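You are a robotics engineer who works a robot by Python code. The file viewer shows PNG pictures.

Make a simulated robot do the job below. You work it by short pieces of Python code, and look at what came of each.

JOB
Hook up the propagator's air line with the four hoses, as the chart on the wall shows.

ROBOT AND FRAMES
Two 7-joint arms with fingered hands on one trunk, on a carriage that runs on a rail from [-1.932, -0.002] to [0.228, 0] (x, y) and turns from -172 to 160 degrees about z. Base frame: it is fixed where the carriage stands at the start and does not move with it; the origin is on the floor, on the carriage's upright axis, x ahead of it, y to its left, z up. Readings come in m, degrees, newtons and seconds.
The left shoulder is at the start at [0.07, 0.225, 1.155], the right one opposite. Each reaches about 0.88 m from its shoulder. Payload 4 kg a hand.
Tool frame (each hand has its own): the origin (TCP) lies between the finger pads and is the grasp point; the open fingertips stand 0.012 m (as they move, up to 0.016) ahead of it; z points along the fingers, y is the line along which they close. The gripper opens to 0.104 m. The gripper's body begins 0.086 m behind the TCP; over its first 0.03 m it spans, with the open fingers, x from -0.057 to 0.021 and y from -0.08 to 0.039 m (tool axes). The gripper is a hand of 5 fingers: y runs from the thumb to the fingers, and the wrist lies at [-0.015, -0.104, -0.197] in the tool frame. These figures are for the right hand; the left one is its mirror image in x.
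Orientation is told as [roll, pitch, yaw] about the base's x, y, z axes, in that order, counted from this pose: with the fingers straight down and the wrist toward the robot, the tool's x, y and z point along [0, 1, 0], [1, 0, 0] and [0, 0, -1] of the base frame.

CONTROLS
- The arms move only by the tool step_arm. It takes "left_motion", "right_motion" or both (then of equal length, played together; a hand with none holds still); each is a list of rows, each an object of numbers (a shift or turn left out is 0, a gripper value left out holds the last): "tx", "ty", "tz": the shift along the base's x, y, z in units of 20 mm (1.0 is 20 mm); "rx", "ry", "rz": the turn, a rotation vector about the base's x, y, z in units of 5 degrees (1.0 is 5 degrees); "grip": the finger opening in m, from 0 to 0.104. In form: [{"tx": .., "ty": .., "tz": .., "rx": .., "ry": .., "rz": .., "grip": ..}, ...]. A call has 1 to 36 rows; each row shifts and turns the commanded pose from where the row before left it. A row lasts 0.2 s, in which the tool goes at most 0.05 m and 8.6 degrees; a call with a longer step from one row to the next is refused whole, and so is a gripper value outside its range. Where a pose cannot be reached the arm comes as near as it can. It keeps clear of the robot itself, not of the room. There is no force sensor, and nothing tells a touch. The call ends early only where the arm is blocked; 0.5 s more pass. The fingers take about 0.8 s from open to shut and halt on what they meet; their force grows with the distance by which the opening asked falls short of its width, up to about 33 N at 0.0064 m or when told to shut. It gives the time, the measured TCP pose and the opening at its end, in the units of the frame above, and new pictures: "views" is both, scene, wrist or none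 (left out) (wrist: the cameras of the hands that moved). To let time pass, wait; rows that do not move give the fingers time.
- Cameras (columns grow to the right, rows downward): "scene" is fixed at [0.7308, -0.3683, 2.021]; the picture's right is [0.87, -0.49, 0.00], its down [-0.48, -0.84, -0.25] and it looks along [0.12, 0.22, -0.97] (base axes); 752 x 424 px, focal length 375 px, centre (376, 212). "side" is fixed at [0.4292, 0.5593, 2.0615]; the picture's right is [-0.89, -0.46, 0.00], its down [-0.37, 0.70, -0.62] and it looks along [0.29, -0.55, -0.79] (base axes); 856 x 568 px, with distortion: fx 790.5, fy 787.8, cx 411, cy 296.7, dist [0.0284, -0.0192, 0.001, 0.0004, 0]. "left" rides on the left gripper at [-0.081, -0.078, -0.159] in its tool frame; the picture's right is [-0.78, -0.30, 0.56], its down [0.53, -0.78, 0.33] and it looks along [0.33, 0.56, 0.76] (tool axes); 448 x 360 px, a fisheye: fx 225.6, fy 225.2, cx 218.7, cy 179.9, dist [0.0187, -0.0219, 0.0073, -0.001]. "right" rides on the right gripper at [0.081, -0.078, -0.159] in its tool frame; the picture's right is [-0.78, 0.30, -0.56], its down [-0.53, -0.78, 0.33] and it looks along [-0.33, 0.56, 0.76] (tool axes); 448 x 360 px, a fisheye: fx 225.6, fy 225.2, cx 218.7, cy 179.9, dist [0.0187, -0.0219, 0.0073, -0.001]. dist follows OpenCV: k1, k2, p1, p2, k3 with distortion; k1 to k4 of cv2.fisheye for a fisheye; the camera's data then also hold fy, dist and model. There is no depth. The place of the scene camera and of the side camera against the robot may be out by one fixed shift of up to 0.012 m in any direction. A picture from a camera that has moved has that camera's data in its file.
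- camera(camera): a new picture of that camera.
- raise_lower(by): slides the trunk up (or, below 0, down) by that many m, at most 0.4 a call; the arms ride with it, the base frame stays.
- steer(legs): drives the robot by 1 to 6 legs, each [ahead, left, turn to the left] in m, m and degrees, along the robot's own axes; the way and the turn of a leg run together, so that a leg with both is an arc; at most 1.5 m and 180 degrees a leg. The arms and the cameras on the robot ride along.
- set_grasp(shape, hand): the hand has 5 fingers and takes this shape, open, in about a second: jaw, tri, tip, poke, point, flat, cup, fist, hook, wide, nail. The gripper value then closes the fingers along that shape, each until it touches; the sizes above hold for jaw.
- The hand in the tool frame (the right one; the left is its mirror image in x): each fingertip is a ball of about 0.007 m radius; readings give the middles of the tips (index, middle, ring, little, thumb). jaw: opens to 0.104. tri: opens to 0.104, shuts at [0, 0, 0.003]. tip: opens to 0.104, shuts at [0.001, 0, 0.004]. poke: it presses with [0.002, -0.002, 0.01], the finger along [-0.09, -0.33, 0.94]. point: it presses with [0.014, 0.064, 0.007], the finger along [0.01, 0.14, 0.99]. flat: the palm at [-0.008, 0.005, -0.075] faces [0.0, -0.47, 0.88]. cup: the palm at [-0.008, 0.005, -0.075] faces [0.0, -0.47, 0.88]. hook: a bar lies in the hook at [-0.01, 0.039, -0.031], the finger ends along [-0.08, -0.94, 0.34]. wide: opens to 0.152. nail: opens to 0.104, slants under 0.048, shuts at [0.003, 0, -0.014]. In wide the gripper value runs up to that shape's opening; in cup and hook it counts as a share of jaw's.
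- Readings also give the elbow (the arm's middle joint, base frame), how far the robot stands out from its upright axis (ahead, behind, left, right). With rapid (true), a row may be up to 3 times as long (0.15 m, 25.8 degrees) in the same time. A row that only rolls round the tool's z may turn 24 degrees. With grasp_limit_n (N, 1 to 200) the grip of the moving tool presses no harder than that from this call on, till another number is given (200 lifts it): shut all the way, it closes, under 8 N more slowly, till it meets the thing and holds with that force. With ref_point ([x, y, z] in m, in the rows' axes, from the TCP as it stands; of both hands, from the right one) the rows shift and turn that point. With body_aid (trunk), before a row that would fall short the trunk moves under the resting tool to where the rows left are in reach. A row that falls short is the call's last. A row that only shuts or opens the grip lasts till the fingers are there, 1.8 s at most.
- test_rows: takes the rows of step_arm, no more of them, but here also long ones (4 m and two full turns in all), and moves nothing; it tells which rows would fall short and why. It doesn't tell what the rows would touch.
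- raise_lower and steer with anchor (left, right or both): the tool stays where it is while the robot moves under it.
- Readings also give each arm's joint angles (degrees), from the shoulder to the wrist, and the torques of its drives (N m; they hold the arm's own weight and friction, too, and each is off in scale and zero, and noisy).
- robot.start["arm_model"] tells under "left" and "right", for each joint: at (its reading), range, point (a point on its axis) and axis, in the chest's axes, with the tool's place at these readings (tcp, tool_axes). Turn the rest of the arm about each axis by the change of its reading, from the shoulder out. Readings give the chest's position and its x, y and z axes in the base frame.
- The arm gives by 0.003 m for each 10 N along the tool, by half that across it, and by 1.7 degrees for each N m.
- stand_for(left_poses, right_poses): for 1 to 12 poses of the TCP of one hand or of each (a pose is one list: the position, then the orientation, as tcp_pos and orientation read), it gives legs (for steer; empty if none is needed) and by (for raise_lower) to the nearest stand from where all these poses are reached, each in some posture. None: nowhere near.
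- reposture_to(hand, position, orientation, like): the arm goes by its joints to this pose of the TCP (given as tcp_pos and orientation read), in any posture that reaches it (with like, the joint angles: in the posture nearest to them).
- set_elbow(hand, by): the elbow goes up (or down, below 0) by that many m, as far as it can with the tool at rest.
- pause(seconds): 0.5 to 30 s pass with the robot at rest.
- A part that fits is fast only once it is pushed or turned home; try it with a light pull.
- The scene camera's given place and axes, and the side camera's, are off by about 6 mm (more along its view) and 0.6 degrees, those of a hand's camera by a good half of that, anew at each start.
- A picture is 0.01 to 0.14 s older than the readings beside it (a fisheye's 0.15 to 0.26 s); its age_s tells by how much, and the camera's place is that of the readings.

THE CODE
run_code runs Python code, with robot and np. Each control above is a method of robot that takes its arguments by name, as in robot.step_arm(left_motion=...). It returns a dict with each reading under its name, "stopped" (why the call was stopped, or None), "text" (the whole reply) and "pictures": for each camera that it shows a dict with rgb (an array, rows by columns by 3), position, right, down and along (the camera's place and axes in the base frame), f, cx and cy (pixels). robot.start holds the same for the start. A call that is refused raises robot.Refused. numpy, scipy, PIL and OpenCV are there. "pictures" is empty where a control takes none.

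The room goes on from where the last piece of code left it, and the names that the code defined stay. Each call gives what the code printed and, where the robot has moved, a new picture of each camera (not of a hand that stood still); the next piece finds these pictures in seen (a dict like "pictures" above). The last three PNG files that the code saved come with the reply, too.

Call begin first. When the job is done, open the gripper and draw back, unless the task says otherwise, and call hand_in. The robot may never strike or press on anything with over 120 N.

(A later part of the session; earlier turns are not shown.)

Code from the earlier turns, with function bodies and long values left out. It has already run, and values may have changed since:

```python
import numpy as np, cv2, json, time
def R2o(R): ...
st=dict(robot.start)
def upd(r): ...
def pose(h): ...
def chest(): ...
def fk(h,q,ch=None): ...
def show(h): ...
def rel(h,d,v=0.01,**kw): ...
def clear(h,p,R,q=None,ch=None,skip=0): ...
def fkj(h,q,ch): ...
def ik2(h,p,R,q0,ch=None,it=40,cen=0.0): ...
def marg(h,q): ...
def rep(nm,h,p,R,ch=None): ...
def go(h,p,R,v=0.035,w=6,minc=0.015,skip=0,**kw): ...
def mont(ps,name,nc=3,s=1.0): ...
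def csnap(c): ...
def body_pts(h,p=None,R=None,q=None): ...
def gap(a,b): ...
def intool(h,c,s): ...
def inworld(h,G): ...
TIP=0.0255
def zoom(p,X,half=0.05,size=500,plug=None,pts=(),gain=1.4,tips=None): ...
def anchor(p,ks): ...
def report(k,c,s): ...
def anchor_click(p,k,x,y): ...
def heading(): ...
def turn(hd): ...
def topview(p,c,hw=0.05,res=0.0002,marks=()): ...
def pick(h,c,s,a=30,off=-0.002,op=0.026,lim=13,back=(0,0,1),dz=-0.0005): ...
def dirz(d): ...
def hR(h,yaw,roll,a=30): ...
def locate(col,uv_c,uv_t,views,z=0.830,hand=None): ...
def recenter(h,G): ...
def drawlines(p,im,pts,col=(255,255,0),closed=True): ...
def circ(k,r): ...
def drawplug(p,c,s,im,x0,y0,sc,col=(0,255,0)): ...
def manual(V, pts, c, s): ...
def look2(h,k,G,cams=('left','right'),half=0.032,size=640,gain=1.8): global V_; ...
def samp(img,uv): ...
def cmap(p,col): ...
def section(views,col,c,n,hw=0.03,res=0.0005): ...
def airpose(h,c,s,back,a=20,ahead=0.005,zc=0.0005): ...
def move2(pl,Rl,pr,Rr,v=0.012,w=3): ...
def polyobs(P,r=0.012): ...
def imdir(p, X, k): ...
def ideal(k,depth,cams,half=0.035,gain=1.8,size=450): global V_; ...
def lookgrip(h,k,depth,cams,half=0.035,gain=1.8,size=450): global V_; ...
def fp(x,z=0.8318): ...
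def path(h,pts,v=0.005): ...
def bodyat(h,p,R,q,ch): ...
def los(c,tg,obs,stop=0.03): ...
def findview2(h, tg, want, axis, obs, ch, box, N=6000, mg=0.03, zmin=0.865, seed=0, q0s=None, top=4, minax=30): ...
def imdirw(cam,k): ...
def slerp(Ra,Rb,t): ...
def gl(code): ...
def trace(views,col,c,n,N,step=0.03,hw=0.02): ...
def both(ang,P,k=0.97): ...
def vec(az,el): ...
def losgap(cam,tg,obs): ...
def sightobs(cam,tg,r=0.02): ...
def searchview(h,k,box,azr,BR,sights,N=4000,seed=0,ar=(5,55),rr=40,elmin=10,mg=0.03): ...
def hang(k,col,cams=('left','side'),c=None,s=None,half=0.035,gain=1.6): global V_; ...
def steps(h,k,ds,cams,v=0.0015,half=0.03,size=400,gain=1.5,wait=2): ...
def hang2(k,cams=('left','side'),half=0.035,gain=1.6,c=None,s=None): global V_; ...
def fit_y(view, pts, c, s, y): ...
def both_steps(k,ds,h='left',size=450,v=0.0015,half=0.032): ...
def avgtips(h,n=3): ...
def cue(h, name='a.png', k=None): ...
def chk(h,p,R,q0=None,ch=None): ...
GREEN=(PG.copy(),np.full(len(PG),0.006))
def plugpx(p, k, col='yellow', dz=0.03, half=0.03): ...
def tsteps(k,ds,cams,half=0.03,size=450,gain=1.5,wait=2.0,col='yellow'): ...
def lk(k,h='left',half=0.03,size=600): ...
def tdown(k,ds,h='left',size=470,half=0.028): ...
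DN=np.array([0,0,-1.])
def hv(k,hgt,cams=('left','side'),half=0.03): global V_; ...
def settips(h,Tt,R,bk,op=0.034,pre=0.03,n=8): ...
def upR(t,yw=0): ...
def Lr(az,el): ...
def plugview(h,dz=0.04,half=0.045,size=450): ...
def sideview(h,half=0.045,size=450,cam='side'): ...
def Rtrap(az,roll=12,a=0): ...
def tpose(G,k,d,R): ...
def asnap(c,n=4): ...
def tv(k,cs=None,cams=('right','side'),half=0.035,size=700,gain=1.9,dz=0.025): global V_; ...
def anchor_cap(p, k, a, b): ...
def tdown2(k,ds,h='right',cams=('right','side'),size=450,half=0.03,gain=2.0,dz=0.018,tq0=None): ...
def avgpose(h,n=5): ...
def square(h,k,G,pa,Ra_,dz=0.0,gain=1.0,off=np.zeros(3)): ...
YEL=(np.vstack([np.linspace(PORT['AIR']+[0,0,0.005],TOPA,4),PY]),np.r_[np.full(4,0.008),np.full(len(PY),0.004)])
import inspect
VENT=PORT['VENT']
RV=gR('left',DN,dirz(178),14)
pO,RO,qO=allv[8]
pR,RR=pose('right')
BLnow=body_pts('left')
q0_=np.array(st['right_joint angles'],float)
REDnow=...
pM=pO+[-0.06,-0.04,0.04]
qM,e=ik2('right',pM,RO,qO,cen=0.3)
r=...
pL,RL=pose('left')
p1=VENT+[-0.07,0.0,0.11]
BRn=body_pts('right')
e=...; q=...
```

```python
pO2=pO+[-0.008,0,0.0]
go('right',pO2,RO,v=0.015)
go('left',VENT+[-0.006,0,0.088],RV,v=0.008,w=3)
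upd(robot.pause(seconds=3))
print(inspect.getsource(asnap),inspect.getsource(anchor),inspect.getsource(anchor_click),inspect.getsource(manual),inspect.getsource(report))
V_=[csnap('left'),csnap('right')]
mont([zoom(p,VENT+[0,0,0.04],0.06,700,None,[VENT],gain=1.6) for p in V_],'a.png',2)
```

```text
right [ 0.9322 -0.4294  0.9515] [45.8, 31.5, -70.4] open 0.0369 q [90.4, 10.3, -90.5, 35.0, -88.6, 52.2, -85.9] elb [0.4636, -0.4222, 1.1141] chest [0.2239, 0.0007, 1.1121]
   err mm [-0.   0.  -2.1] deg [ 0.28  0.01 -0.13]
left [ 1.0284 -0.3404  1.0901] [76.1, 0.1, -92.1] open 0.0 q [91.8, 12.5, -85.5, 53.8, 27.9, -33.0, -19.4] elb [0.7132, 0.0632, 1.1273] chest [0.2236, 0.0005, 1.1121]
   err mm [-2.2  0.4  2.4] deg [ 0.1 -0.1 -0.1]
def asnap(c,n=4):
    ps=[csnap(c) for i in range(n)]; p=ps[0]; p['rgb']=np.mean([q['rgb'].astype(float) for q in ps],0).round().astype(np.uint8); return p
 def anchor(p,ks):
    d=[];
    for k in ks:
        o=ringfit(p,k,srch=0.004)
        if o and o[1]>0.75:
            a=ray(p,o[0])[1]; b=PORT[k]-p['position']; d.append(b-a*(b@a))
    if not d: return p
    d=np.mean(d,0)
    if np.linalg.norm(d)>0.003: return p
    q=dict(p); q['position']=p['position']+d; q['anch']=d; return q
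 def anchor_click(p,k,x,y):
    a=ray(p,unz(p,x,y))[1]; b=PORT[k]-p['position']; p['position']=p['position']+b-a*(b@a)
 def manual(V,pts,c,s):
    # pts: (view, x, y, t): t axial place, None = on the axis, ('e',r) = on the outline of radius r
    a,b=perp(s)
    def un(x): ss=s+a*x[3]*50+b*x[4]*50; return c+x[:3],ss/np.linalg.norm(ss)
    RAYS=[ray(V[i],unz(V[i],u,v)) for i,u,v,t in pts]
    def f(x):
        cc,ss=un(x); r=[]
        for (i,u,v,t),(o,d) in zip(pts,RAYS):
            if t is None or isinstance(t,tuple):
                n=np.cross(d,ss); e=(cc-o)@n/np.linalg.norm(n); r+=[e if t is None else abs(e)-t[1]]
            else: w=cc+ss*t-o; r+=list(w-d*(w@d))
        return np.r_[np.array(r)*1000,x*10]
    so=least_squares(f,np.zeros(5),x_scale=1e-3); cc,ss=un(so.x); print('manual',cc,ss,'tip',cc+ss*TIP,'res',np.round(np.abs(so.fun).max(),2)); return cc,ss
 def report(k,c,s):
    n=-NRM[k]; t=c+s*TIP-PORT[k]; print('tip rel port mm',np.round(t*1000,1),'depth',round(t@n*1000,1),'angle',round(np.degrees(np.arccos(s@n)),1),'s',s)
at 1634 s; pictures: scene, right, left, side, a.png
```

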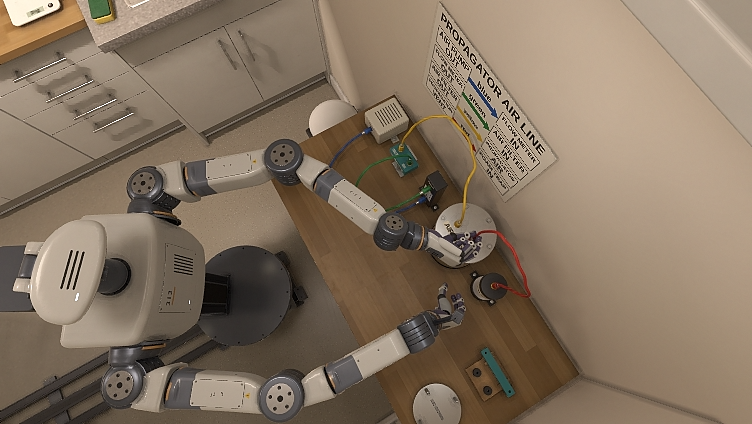

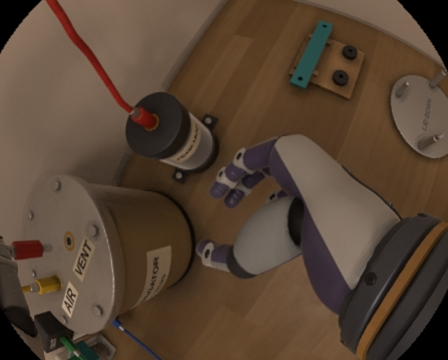

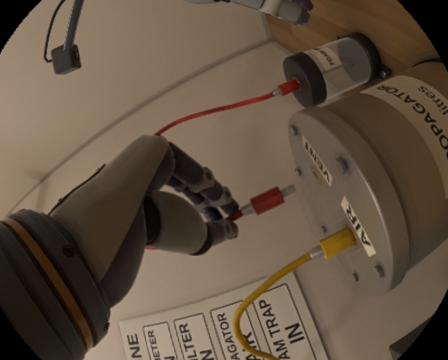

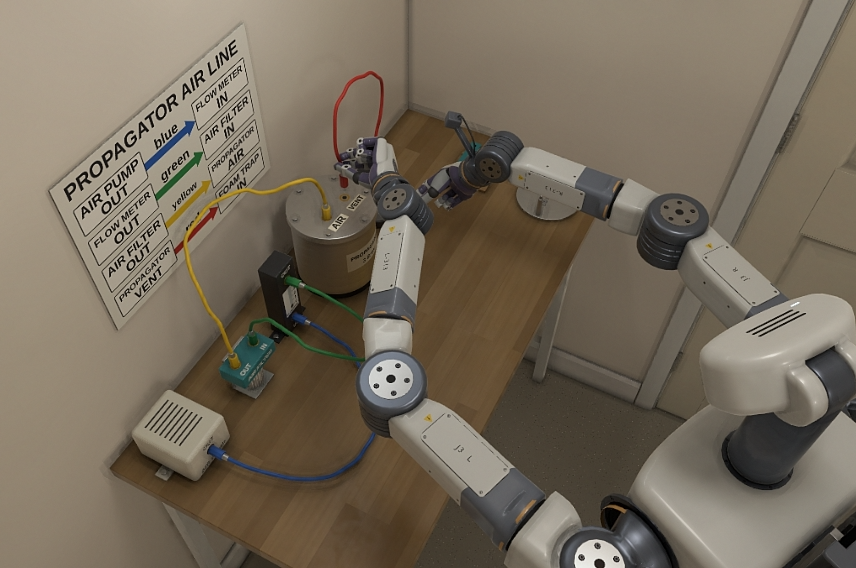

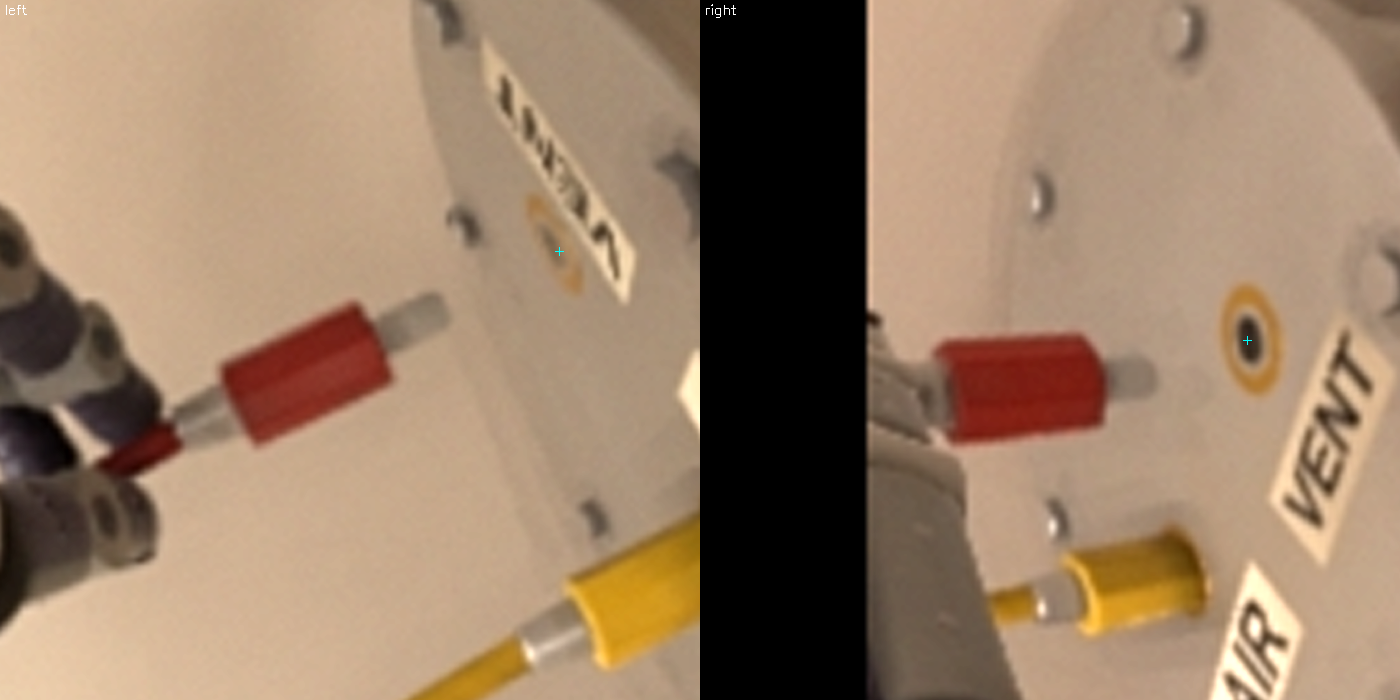

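```python
anchor_click(V_[0],'VENT',553,245); anchor_click(V_[1],'VENT',550,340)
c,s=manual(V_,[(0,446,308,TIP),(0,376,342,0.013),(0,240,407,-0.013),(1,448,376,None),(1,385,381,None),(1,255,392,None)],VENT+[0,0,0.05],DN)
report('VENT',c,s)
pa,Ra=avgpose('left',4); Gs=(Ra.T@(c-pa),Ra.T@s); print(Gs, c-pa)
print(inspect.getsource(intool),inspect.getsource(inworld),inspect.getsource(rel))
pd=asnap('side')
mont([zoom(p,VENT+[0,0,0.035],0.045,600,(c,s),[VENT],gain=1.6) for p in V_+[pd]],'a.png',3)
```

```text
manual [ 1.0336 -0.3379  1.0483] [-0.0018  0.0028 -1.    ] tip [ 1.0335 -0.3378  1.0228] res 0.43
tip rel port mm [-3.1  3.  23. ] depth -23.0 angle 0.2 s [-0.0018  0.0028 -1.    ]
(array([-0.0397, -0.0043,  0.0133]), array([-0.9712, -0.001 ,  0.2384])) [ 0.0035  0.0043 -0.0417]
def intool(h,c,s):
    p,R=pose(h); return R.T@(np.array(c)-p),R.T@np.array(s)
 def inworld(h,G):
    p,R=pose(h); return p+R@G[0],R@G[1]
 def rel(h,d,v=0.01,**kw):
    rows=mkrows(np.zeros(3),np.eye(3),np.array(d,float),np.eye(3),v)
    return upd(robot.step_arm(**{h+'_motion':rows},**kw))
at 1636 s; pictures: scene, side, a.png
```

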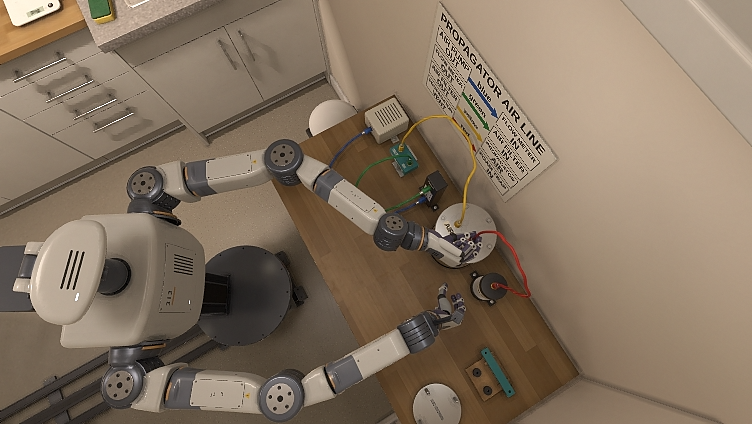

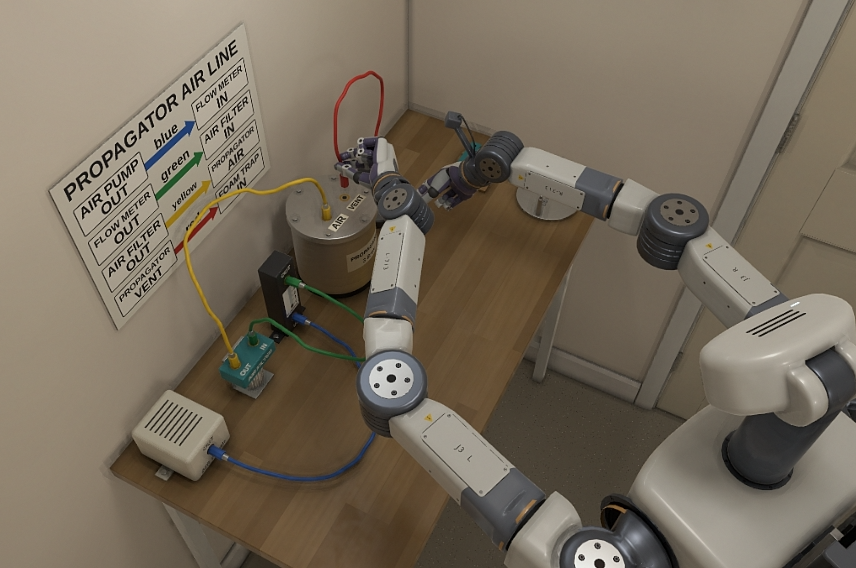

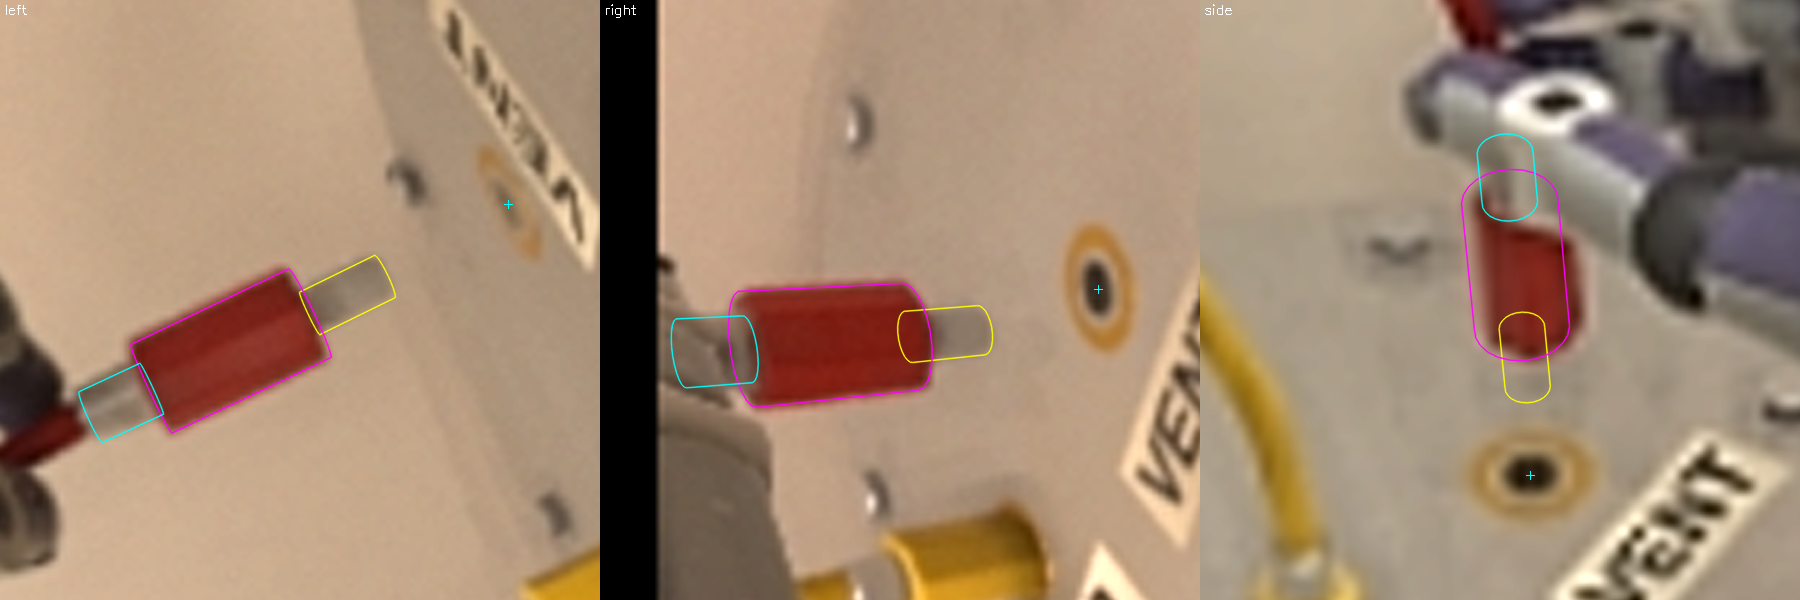

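```python
rel('left',[0.0035,-0.0028,-0.017],v=0.002)
upd(robot.pause(seconds=4))
tv('VENT',None,cams=('left','right','side'),half=0.028,size=600,gain=1.6,dz=0.018)
print(pose('left')[0]-VENT, gap(body_pts('left'),body_pts('right')))
```

```text
[-0.0039 -0.0026  0.0716] 0.08017059476307553
at 1643 s; pictures: scene, left, side, a.png
```

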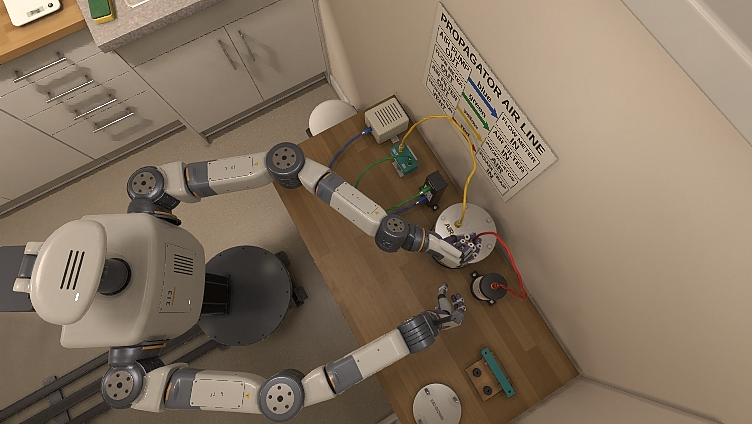

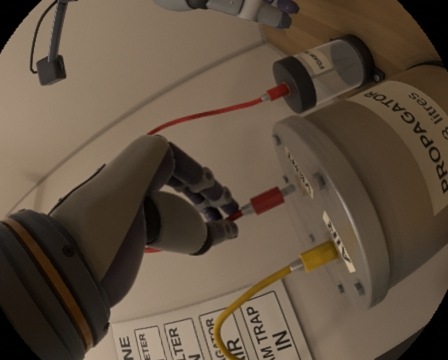

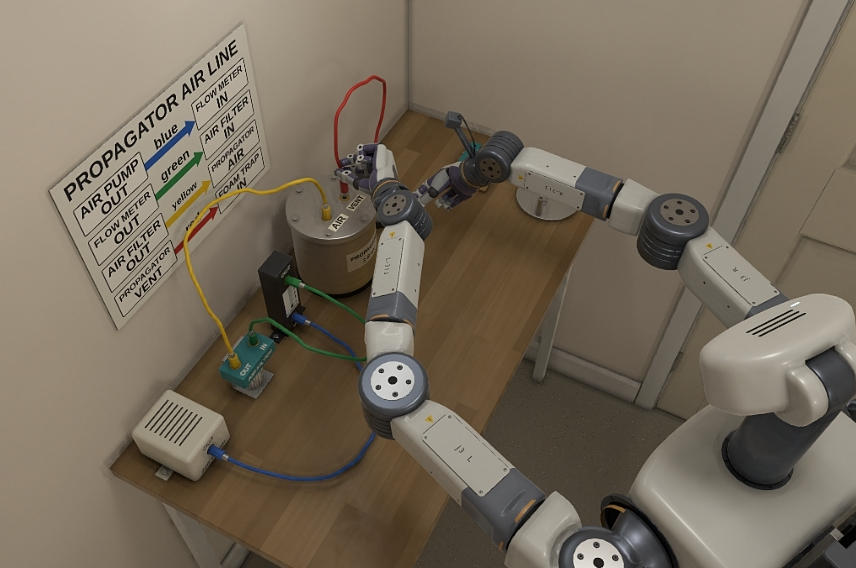

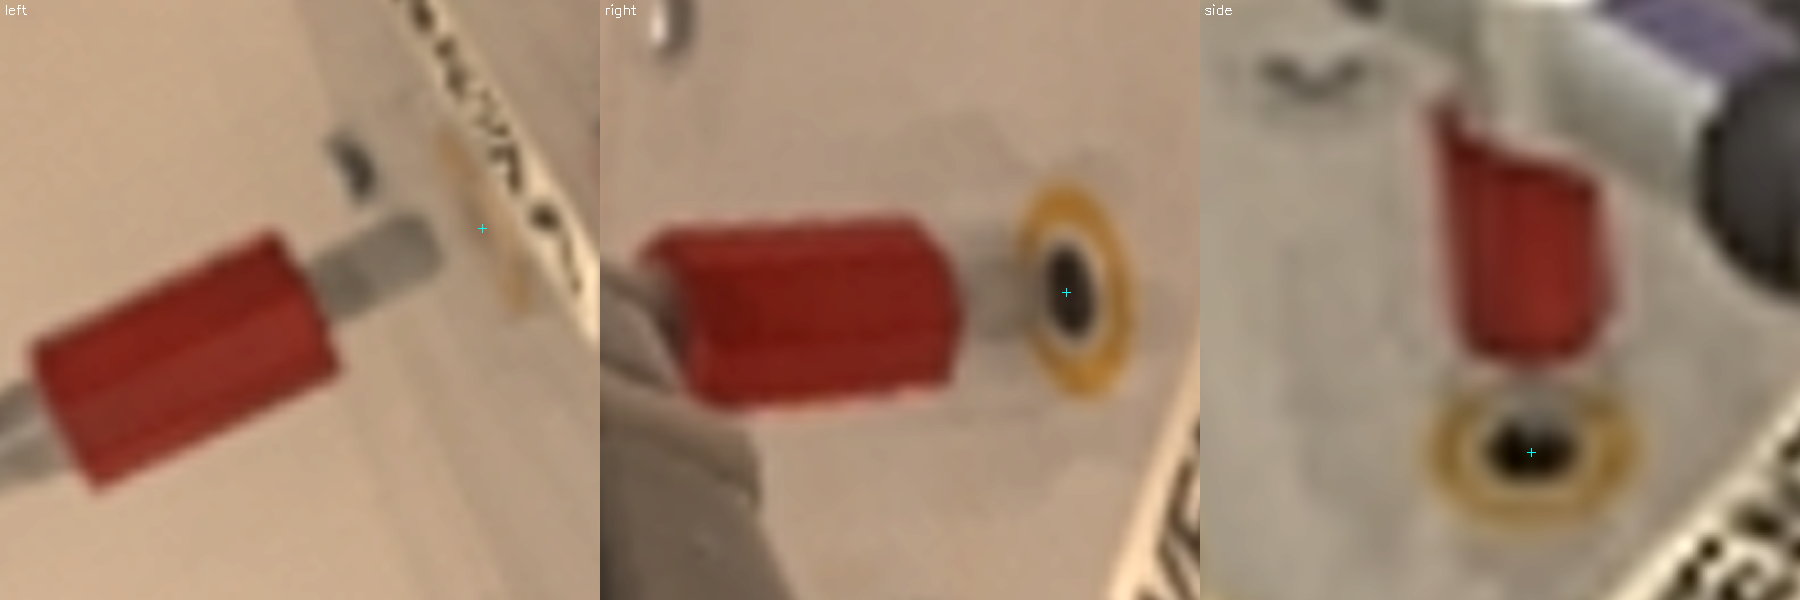

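```python
anchor_click(V_[0],'VENT',484,222); anchor_click(V_[1],'VENT',473,290); anchor_click(V_[2],'VENT',332,453)
c,s=manual(V_,[(0,432,240,TIP),(0,307,302,0.013),(0,63,421,-0.013),(1,330,301,None),(1,105,319,None),(2,332,310,None),(2,322,210,None)],VENT+[0,0,0.03],DN)
report('VENT',c,s)
c2,s2=manual(V_,[(0,432,240,TIP),(0,307,302,0.013),(0,63,421,-0.013),(1,330,301,None),(1,105,319,None)],VENT+[0,0,0.03],DN)
report('VENT',c2,s2)
Gs=intool('left',c,s); print(Gs)
```

```text
manual [ 1.0359 -0.3414  1.0307] [-0.0073 -0.0005 -1.    ] tip [ 1.0357 -0.3414  1.0052] res 0.44
tip rel port mm [-0.9 -0.6  5.5] depth -5.5 angle 0.4 s [-0.0073 -0.0005 -1.    ]
manual [ 1.0363 -0.3412  1.0306] [-0.0055 -0.0043 -1.    ] tip [ 1.0362 -0.3414  1.0051] res 0.43
tip rel port mm [-0.4 -0.6  5.4] depth -5.4 angle 0.4 s [-0.0055 -0.0043 -1.    ]
(array([-0.0387, -0.0021,  0.0128]), array([-0.9724,  0.0025,  0.2332]))
at 1643 s; pictures: none, as the robot has not moved
```

```python
rel('left',[0.0007,0.0006,0],v=0.0005)
upd(robot.pause(seconds=3.5))
tqL=np.array(st['left_joint torques'])
tdown2('VENT',[-0.002,-0.002],h='left',cams=('left','right','side'),size=450,half=0.026,gain=1.6,dz=0.016,tq0=tqL)
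```

```text
-0.002 F [0.3 0.3 0.4] open 0.0 nominal tip [ 1.2 -2.5  5.9]
-0.002 F [ 0.3 -0.1  0.2] open 0.0 nominal tip [ 0.5 -0.7  3.3]
at 1650 s; pictures: scene, right, left, side, a.png
```

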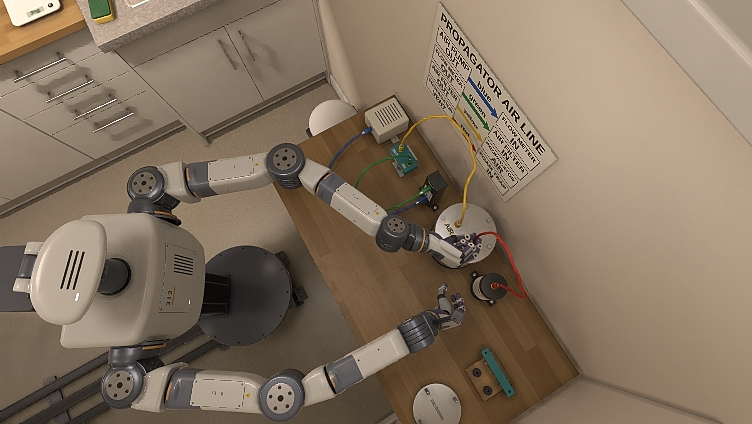

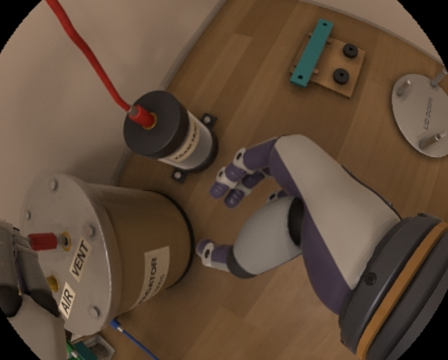

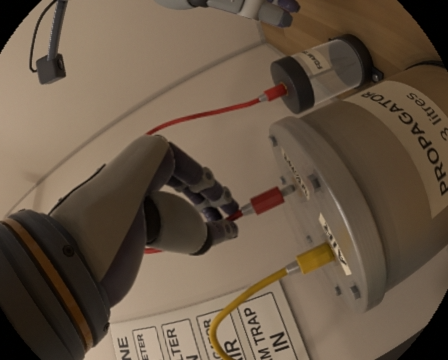

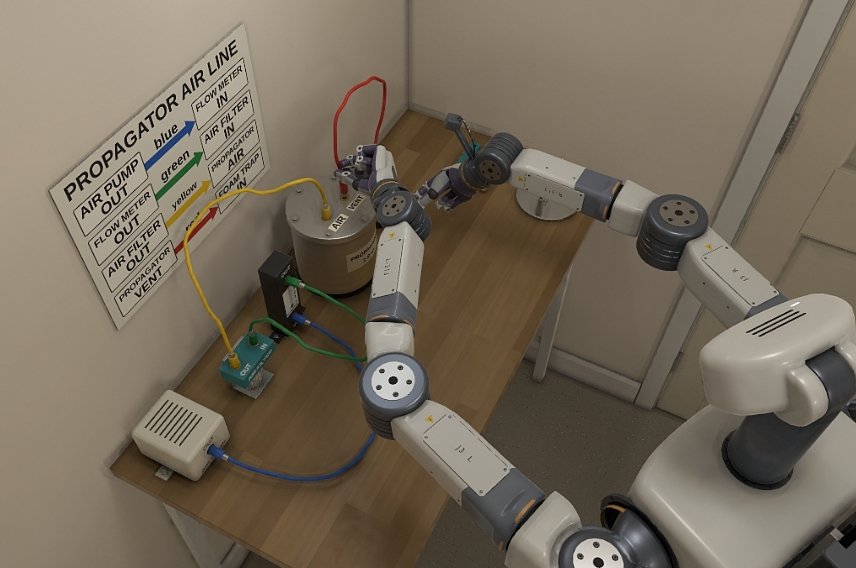

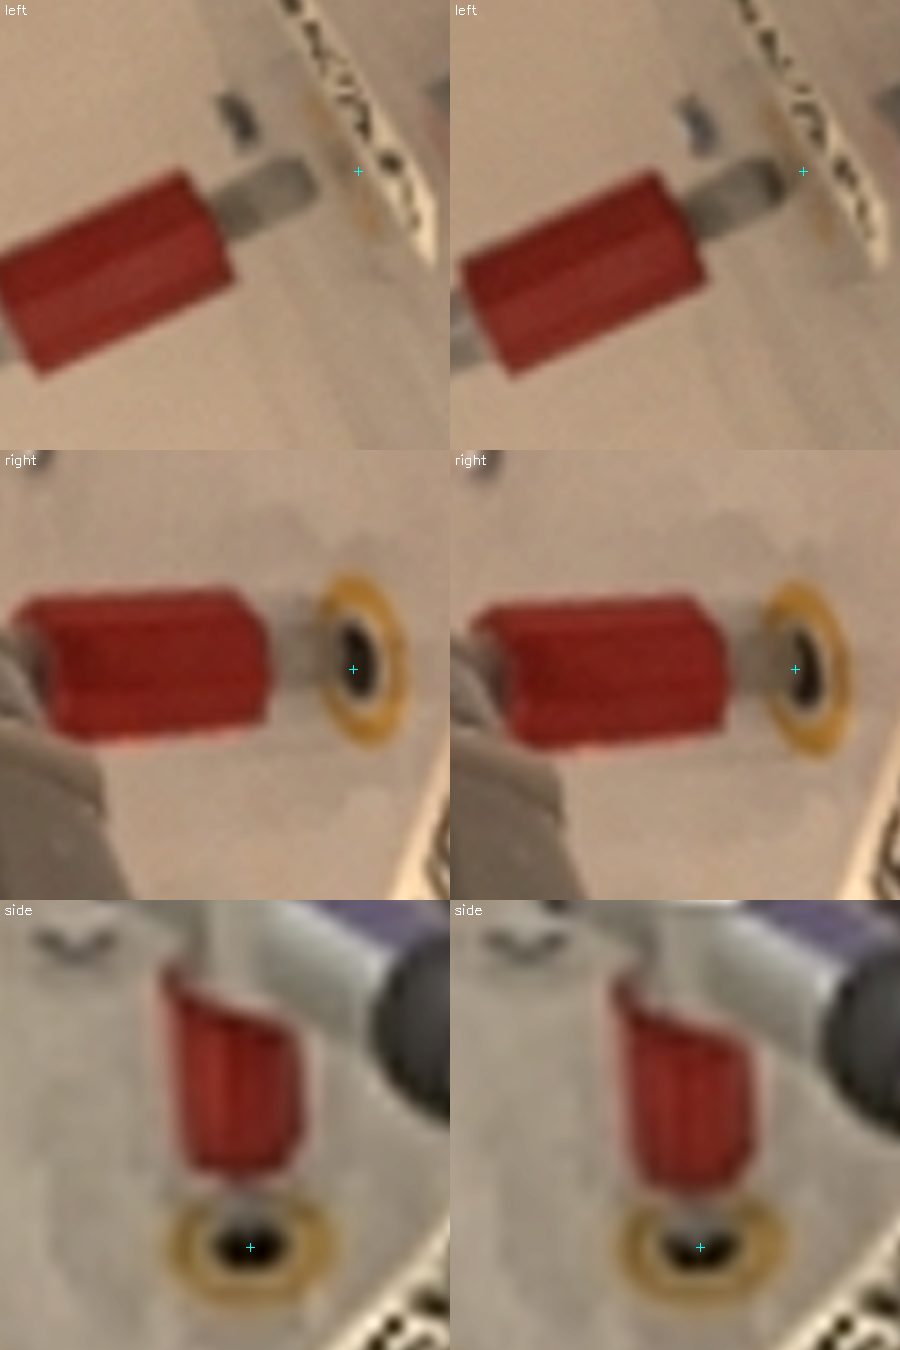

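```python
upd(robot.pause(seconds=1))
tv('VENT',None,cams=('left','right','side'),half=0.022,size=600,gain=1.6,dz=0.012)
```

```text
at 1651 s; pictures: scene, side, a.png
```

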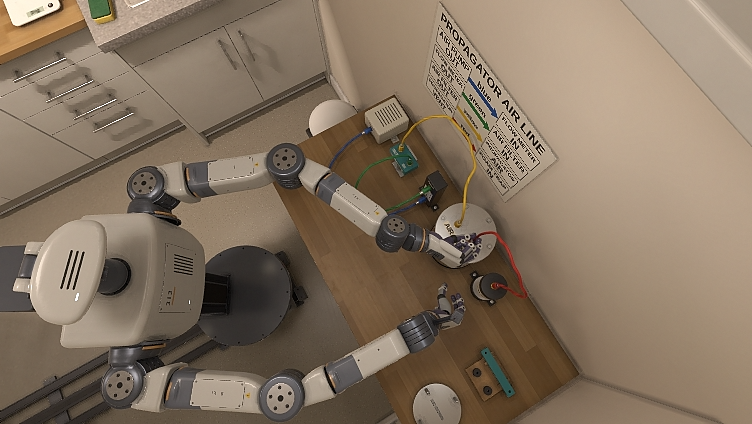

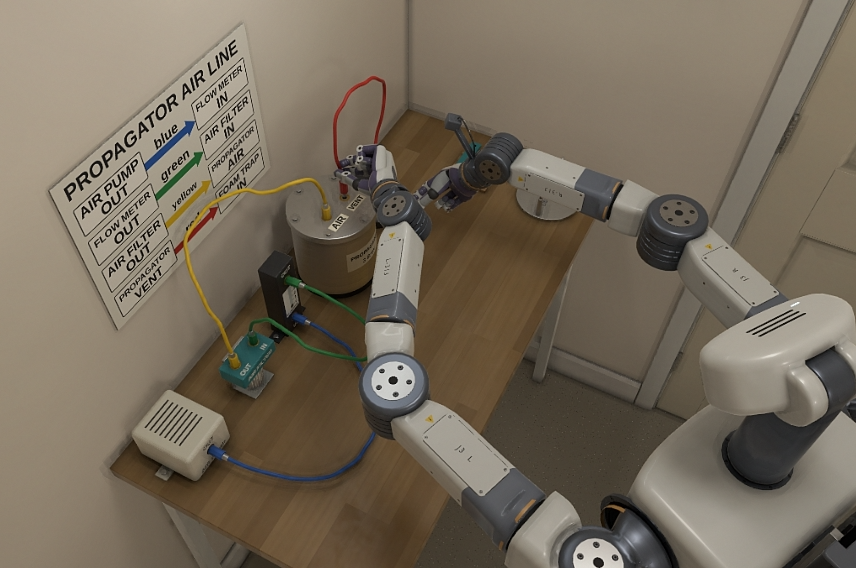

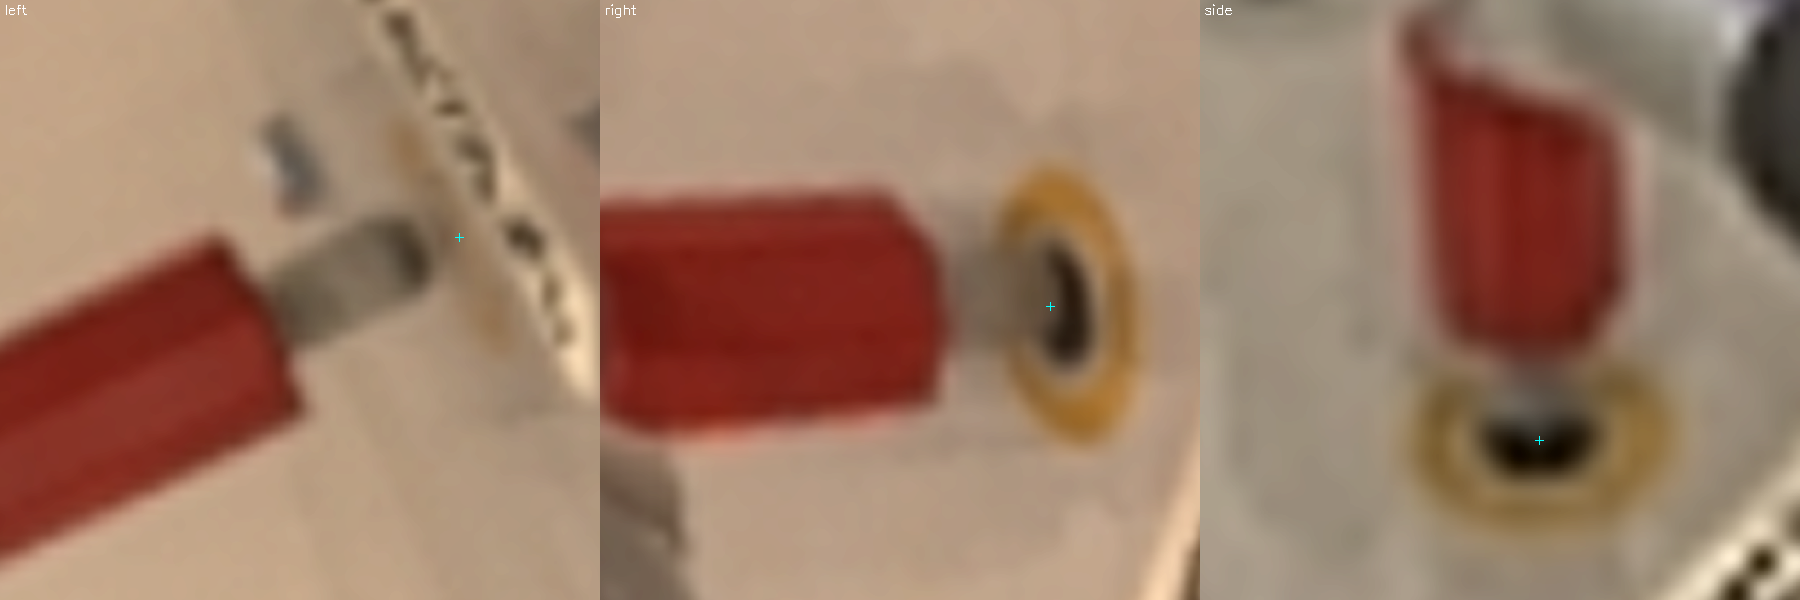

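```python
tdown2('VENT',[-0.002,-0.002,-0.002],h='left',cams=('left','right','side'),size=450,half=0.03,gain=1.6,dz=0.018,tq0=tqL)
```

```text
-0.002 F [ 0.8 -0.4  0. ] open 0.0 nominal tip [-0.9 -1.   2.3]
-0.002 F [ 0.9 -0.8 -0.4] open 0.0 nominal tip [ 0.2 -1.2 -1.3]
-0.002 F [ 0.3  0.  -2.1] open 0.0 nominal tip [ 1.2 -0.7 -2.8]
at 1655 s; pictures: scene, right, left, side, a.png
```

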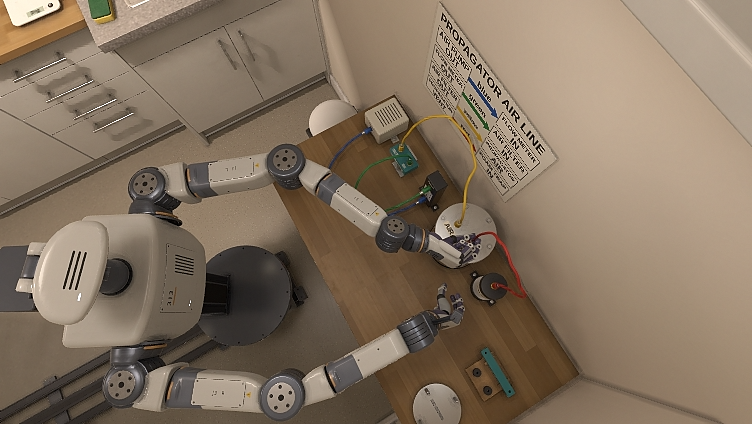

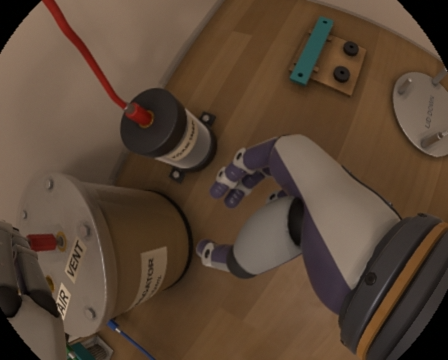

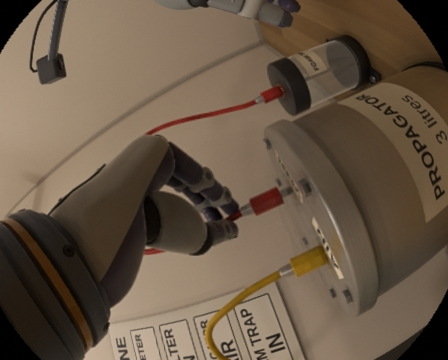

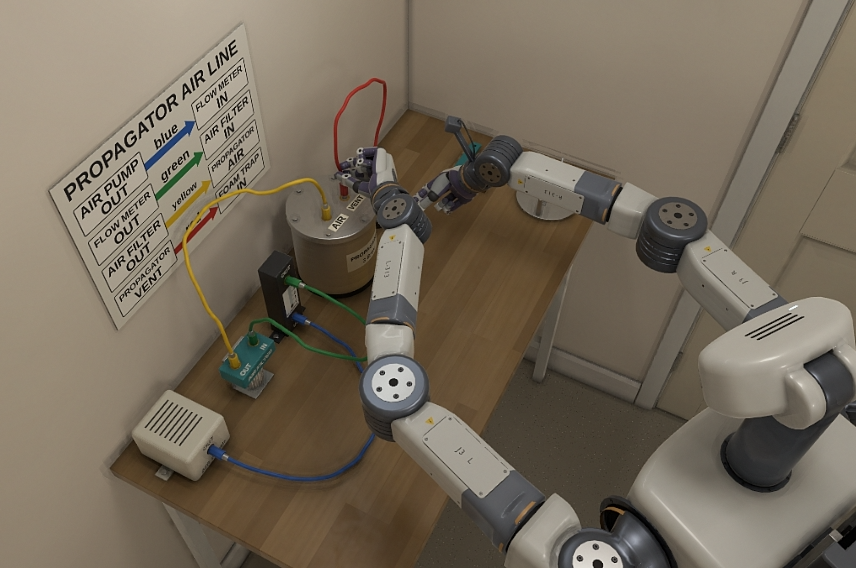

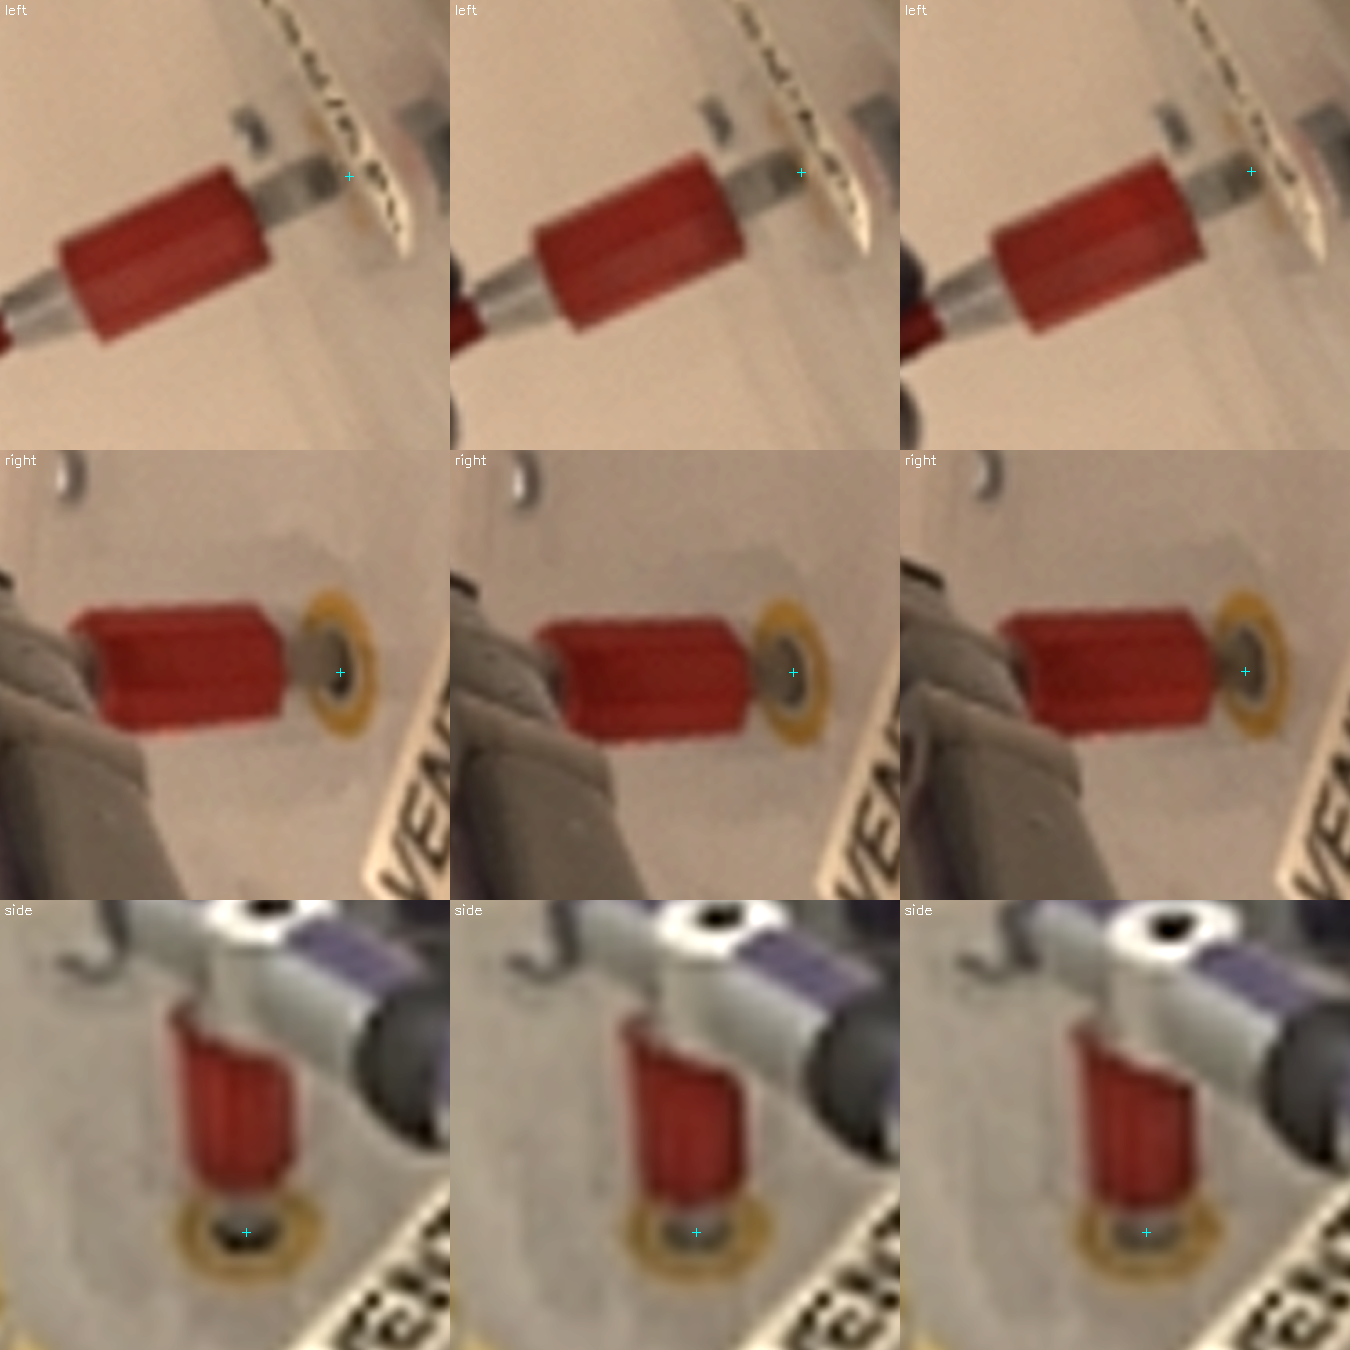

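```python
tdown2('VENT',[-0.002,-0.002,-0.002],h='left',cams=('left','right','side'),size=450,half=0.035,gain=1.6,dz=0.022,tq0=tqL)
```

```text
-0.002 F [-0.3  0.6 -2.6] open 0.0 nominal tip [ 0.4 -0.4 -3.4]
-0.002 F [ 0.4  0.1 -4.1] open 0.0 nominal tip [-1.9 -0.2 -4.4]
-0.002 F [-0.3  0.3 -4.1] open 0.0 nominal tip [ 0.6 -0.7 -5.8]
at 1660 s; pictures: scene, right, left, side, a.png
```

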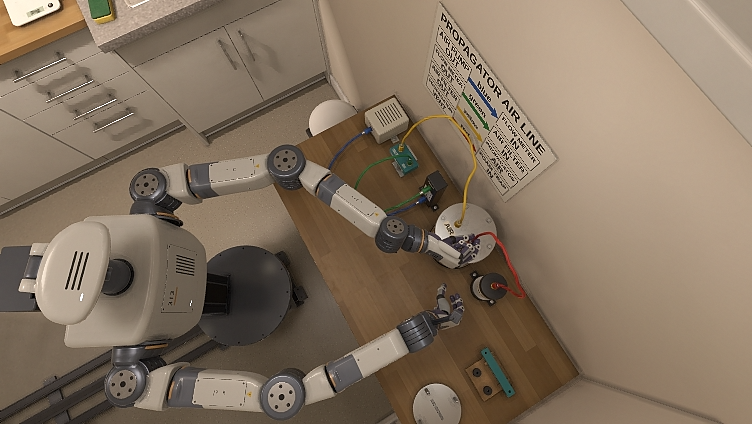

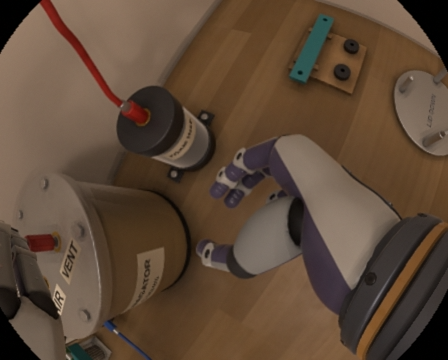

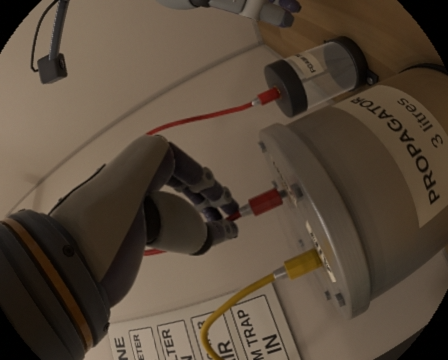

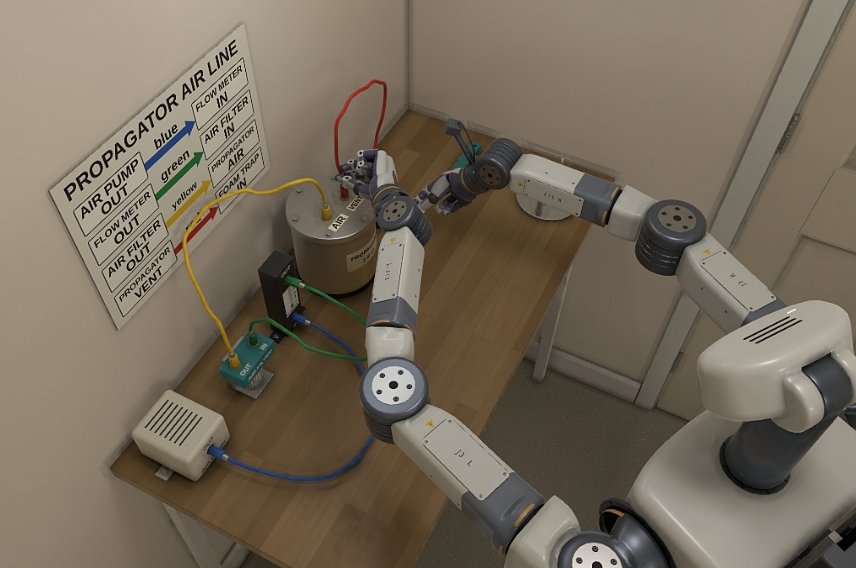

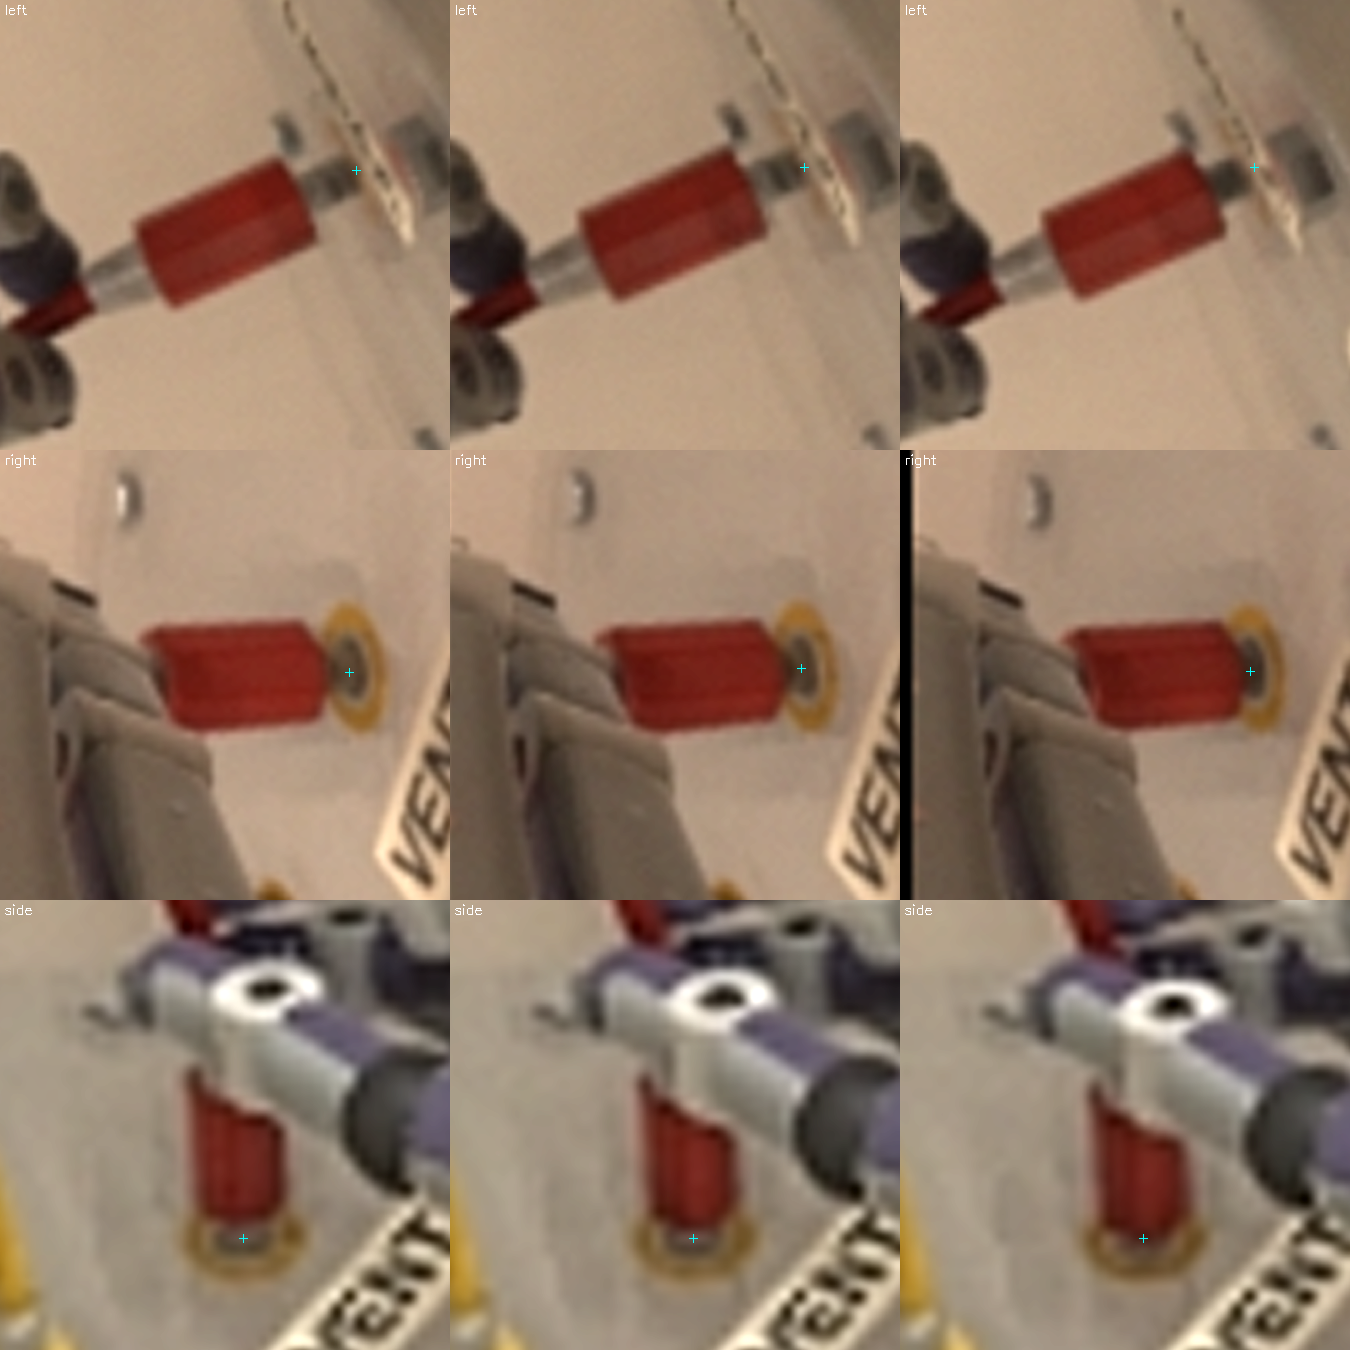

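```python
tdown2('VENT',[-0.002,-0.002,-0.002],h='left',cams=('left','right','side'),size=450,half=0.035,gain=1.6,dz=0.022,tq0=tqL)
print(np.array(st['left_fingertips'])[[0,1,4]])
```

```text
-0.002 F [-0.3  0.1 -5.5] open 0.0 nominal tip [-1.5  0.5 -8.6]
-0.002 F [ 0.4 -0.5 -6.6] open 0.0 nominal tip [-1.7  0.2 -8.8]
-0.002 F [-0.2  0.2 -7.8] open 0.0 nominal tip [ -0.8  -0.8 -10.3]
[[-0.0093  0.006   0.0049]
 [ 0.0088  0.0052  0.0049]
 [ 0.0003 -0.0111  0.0042]]
at 1664 s; pictures: scene, right, side, a.png
```

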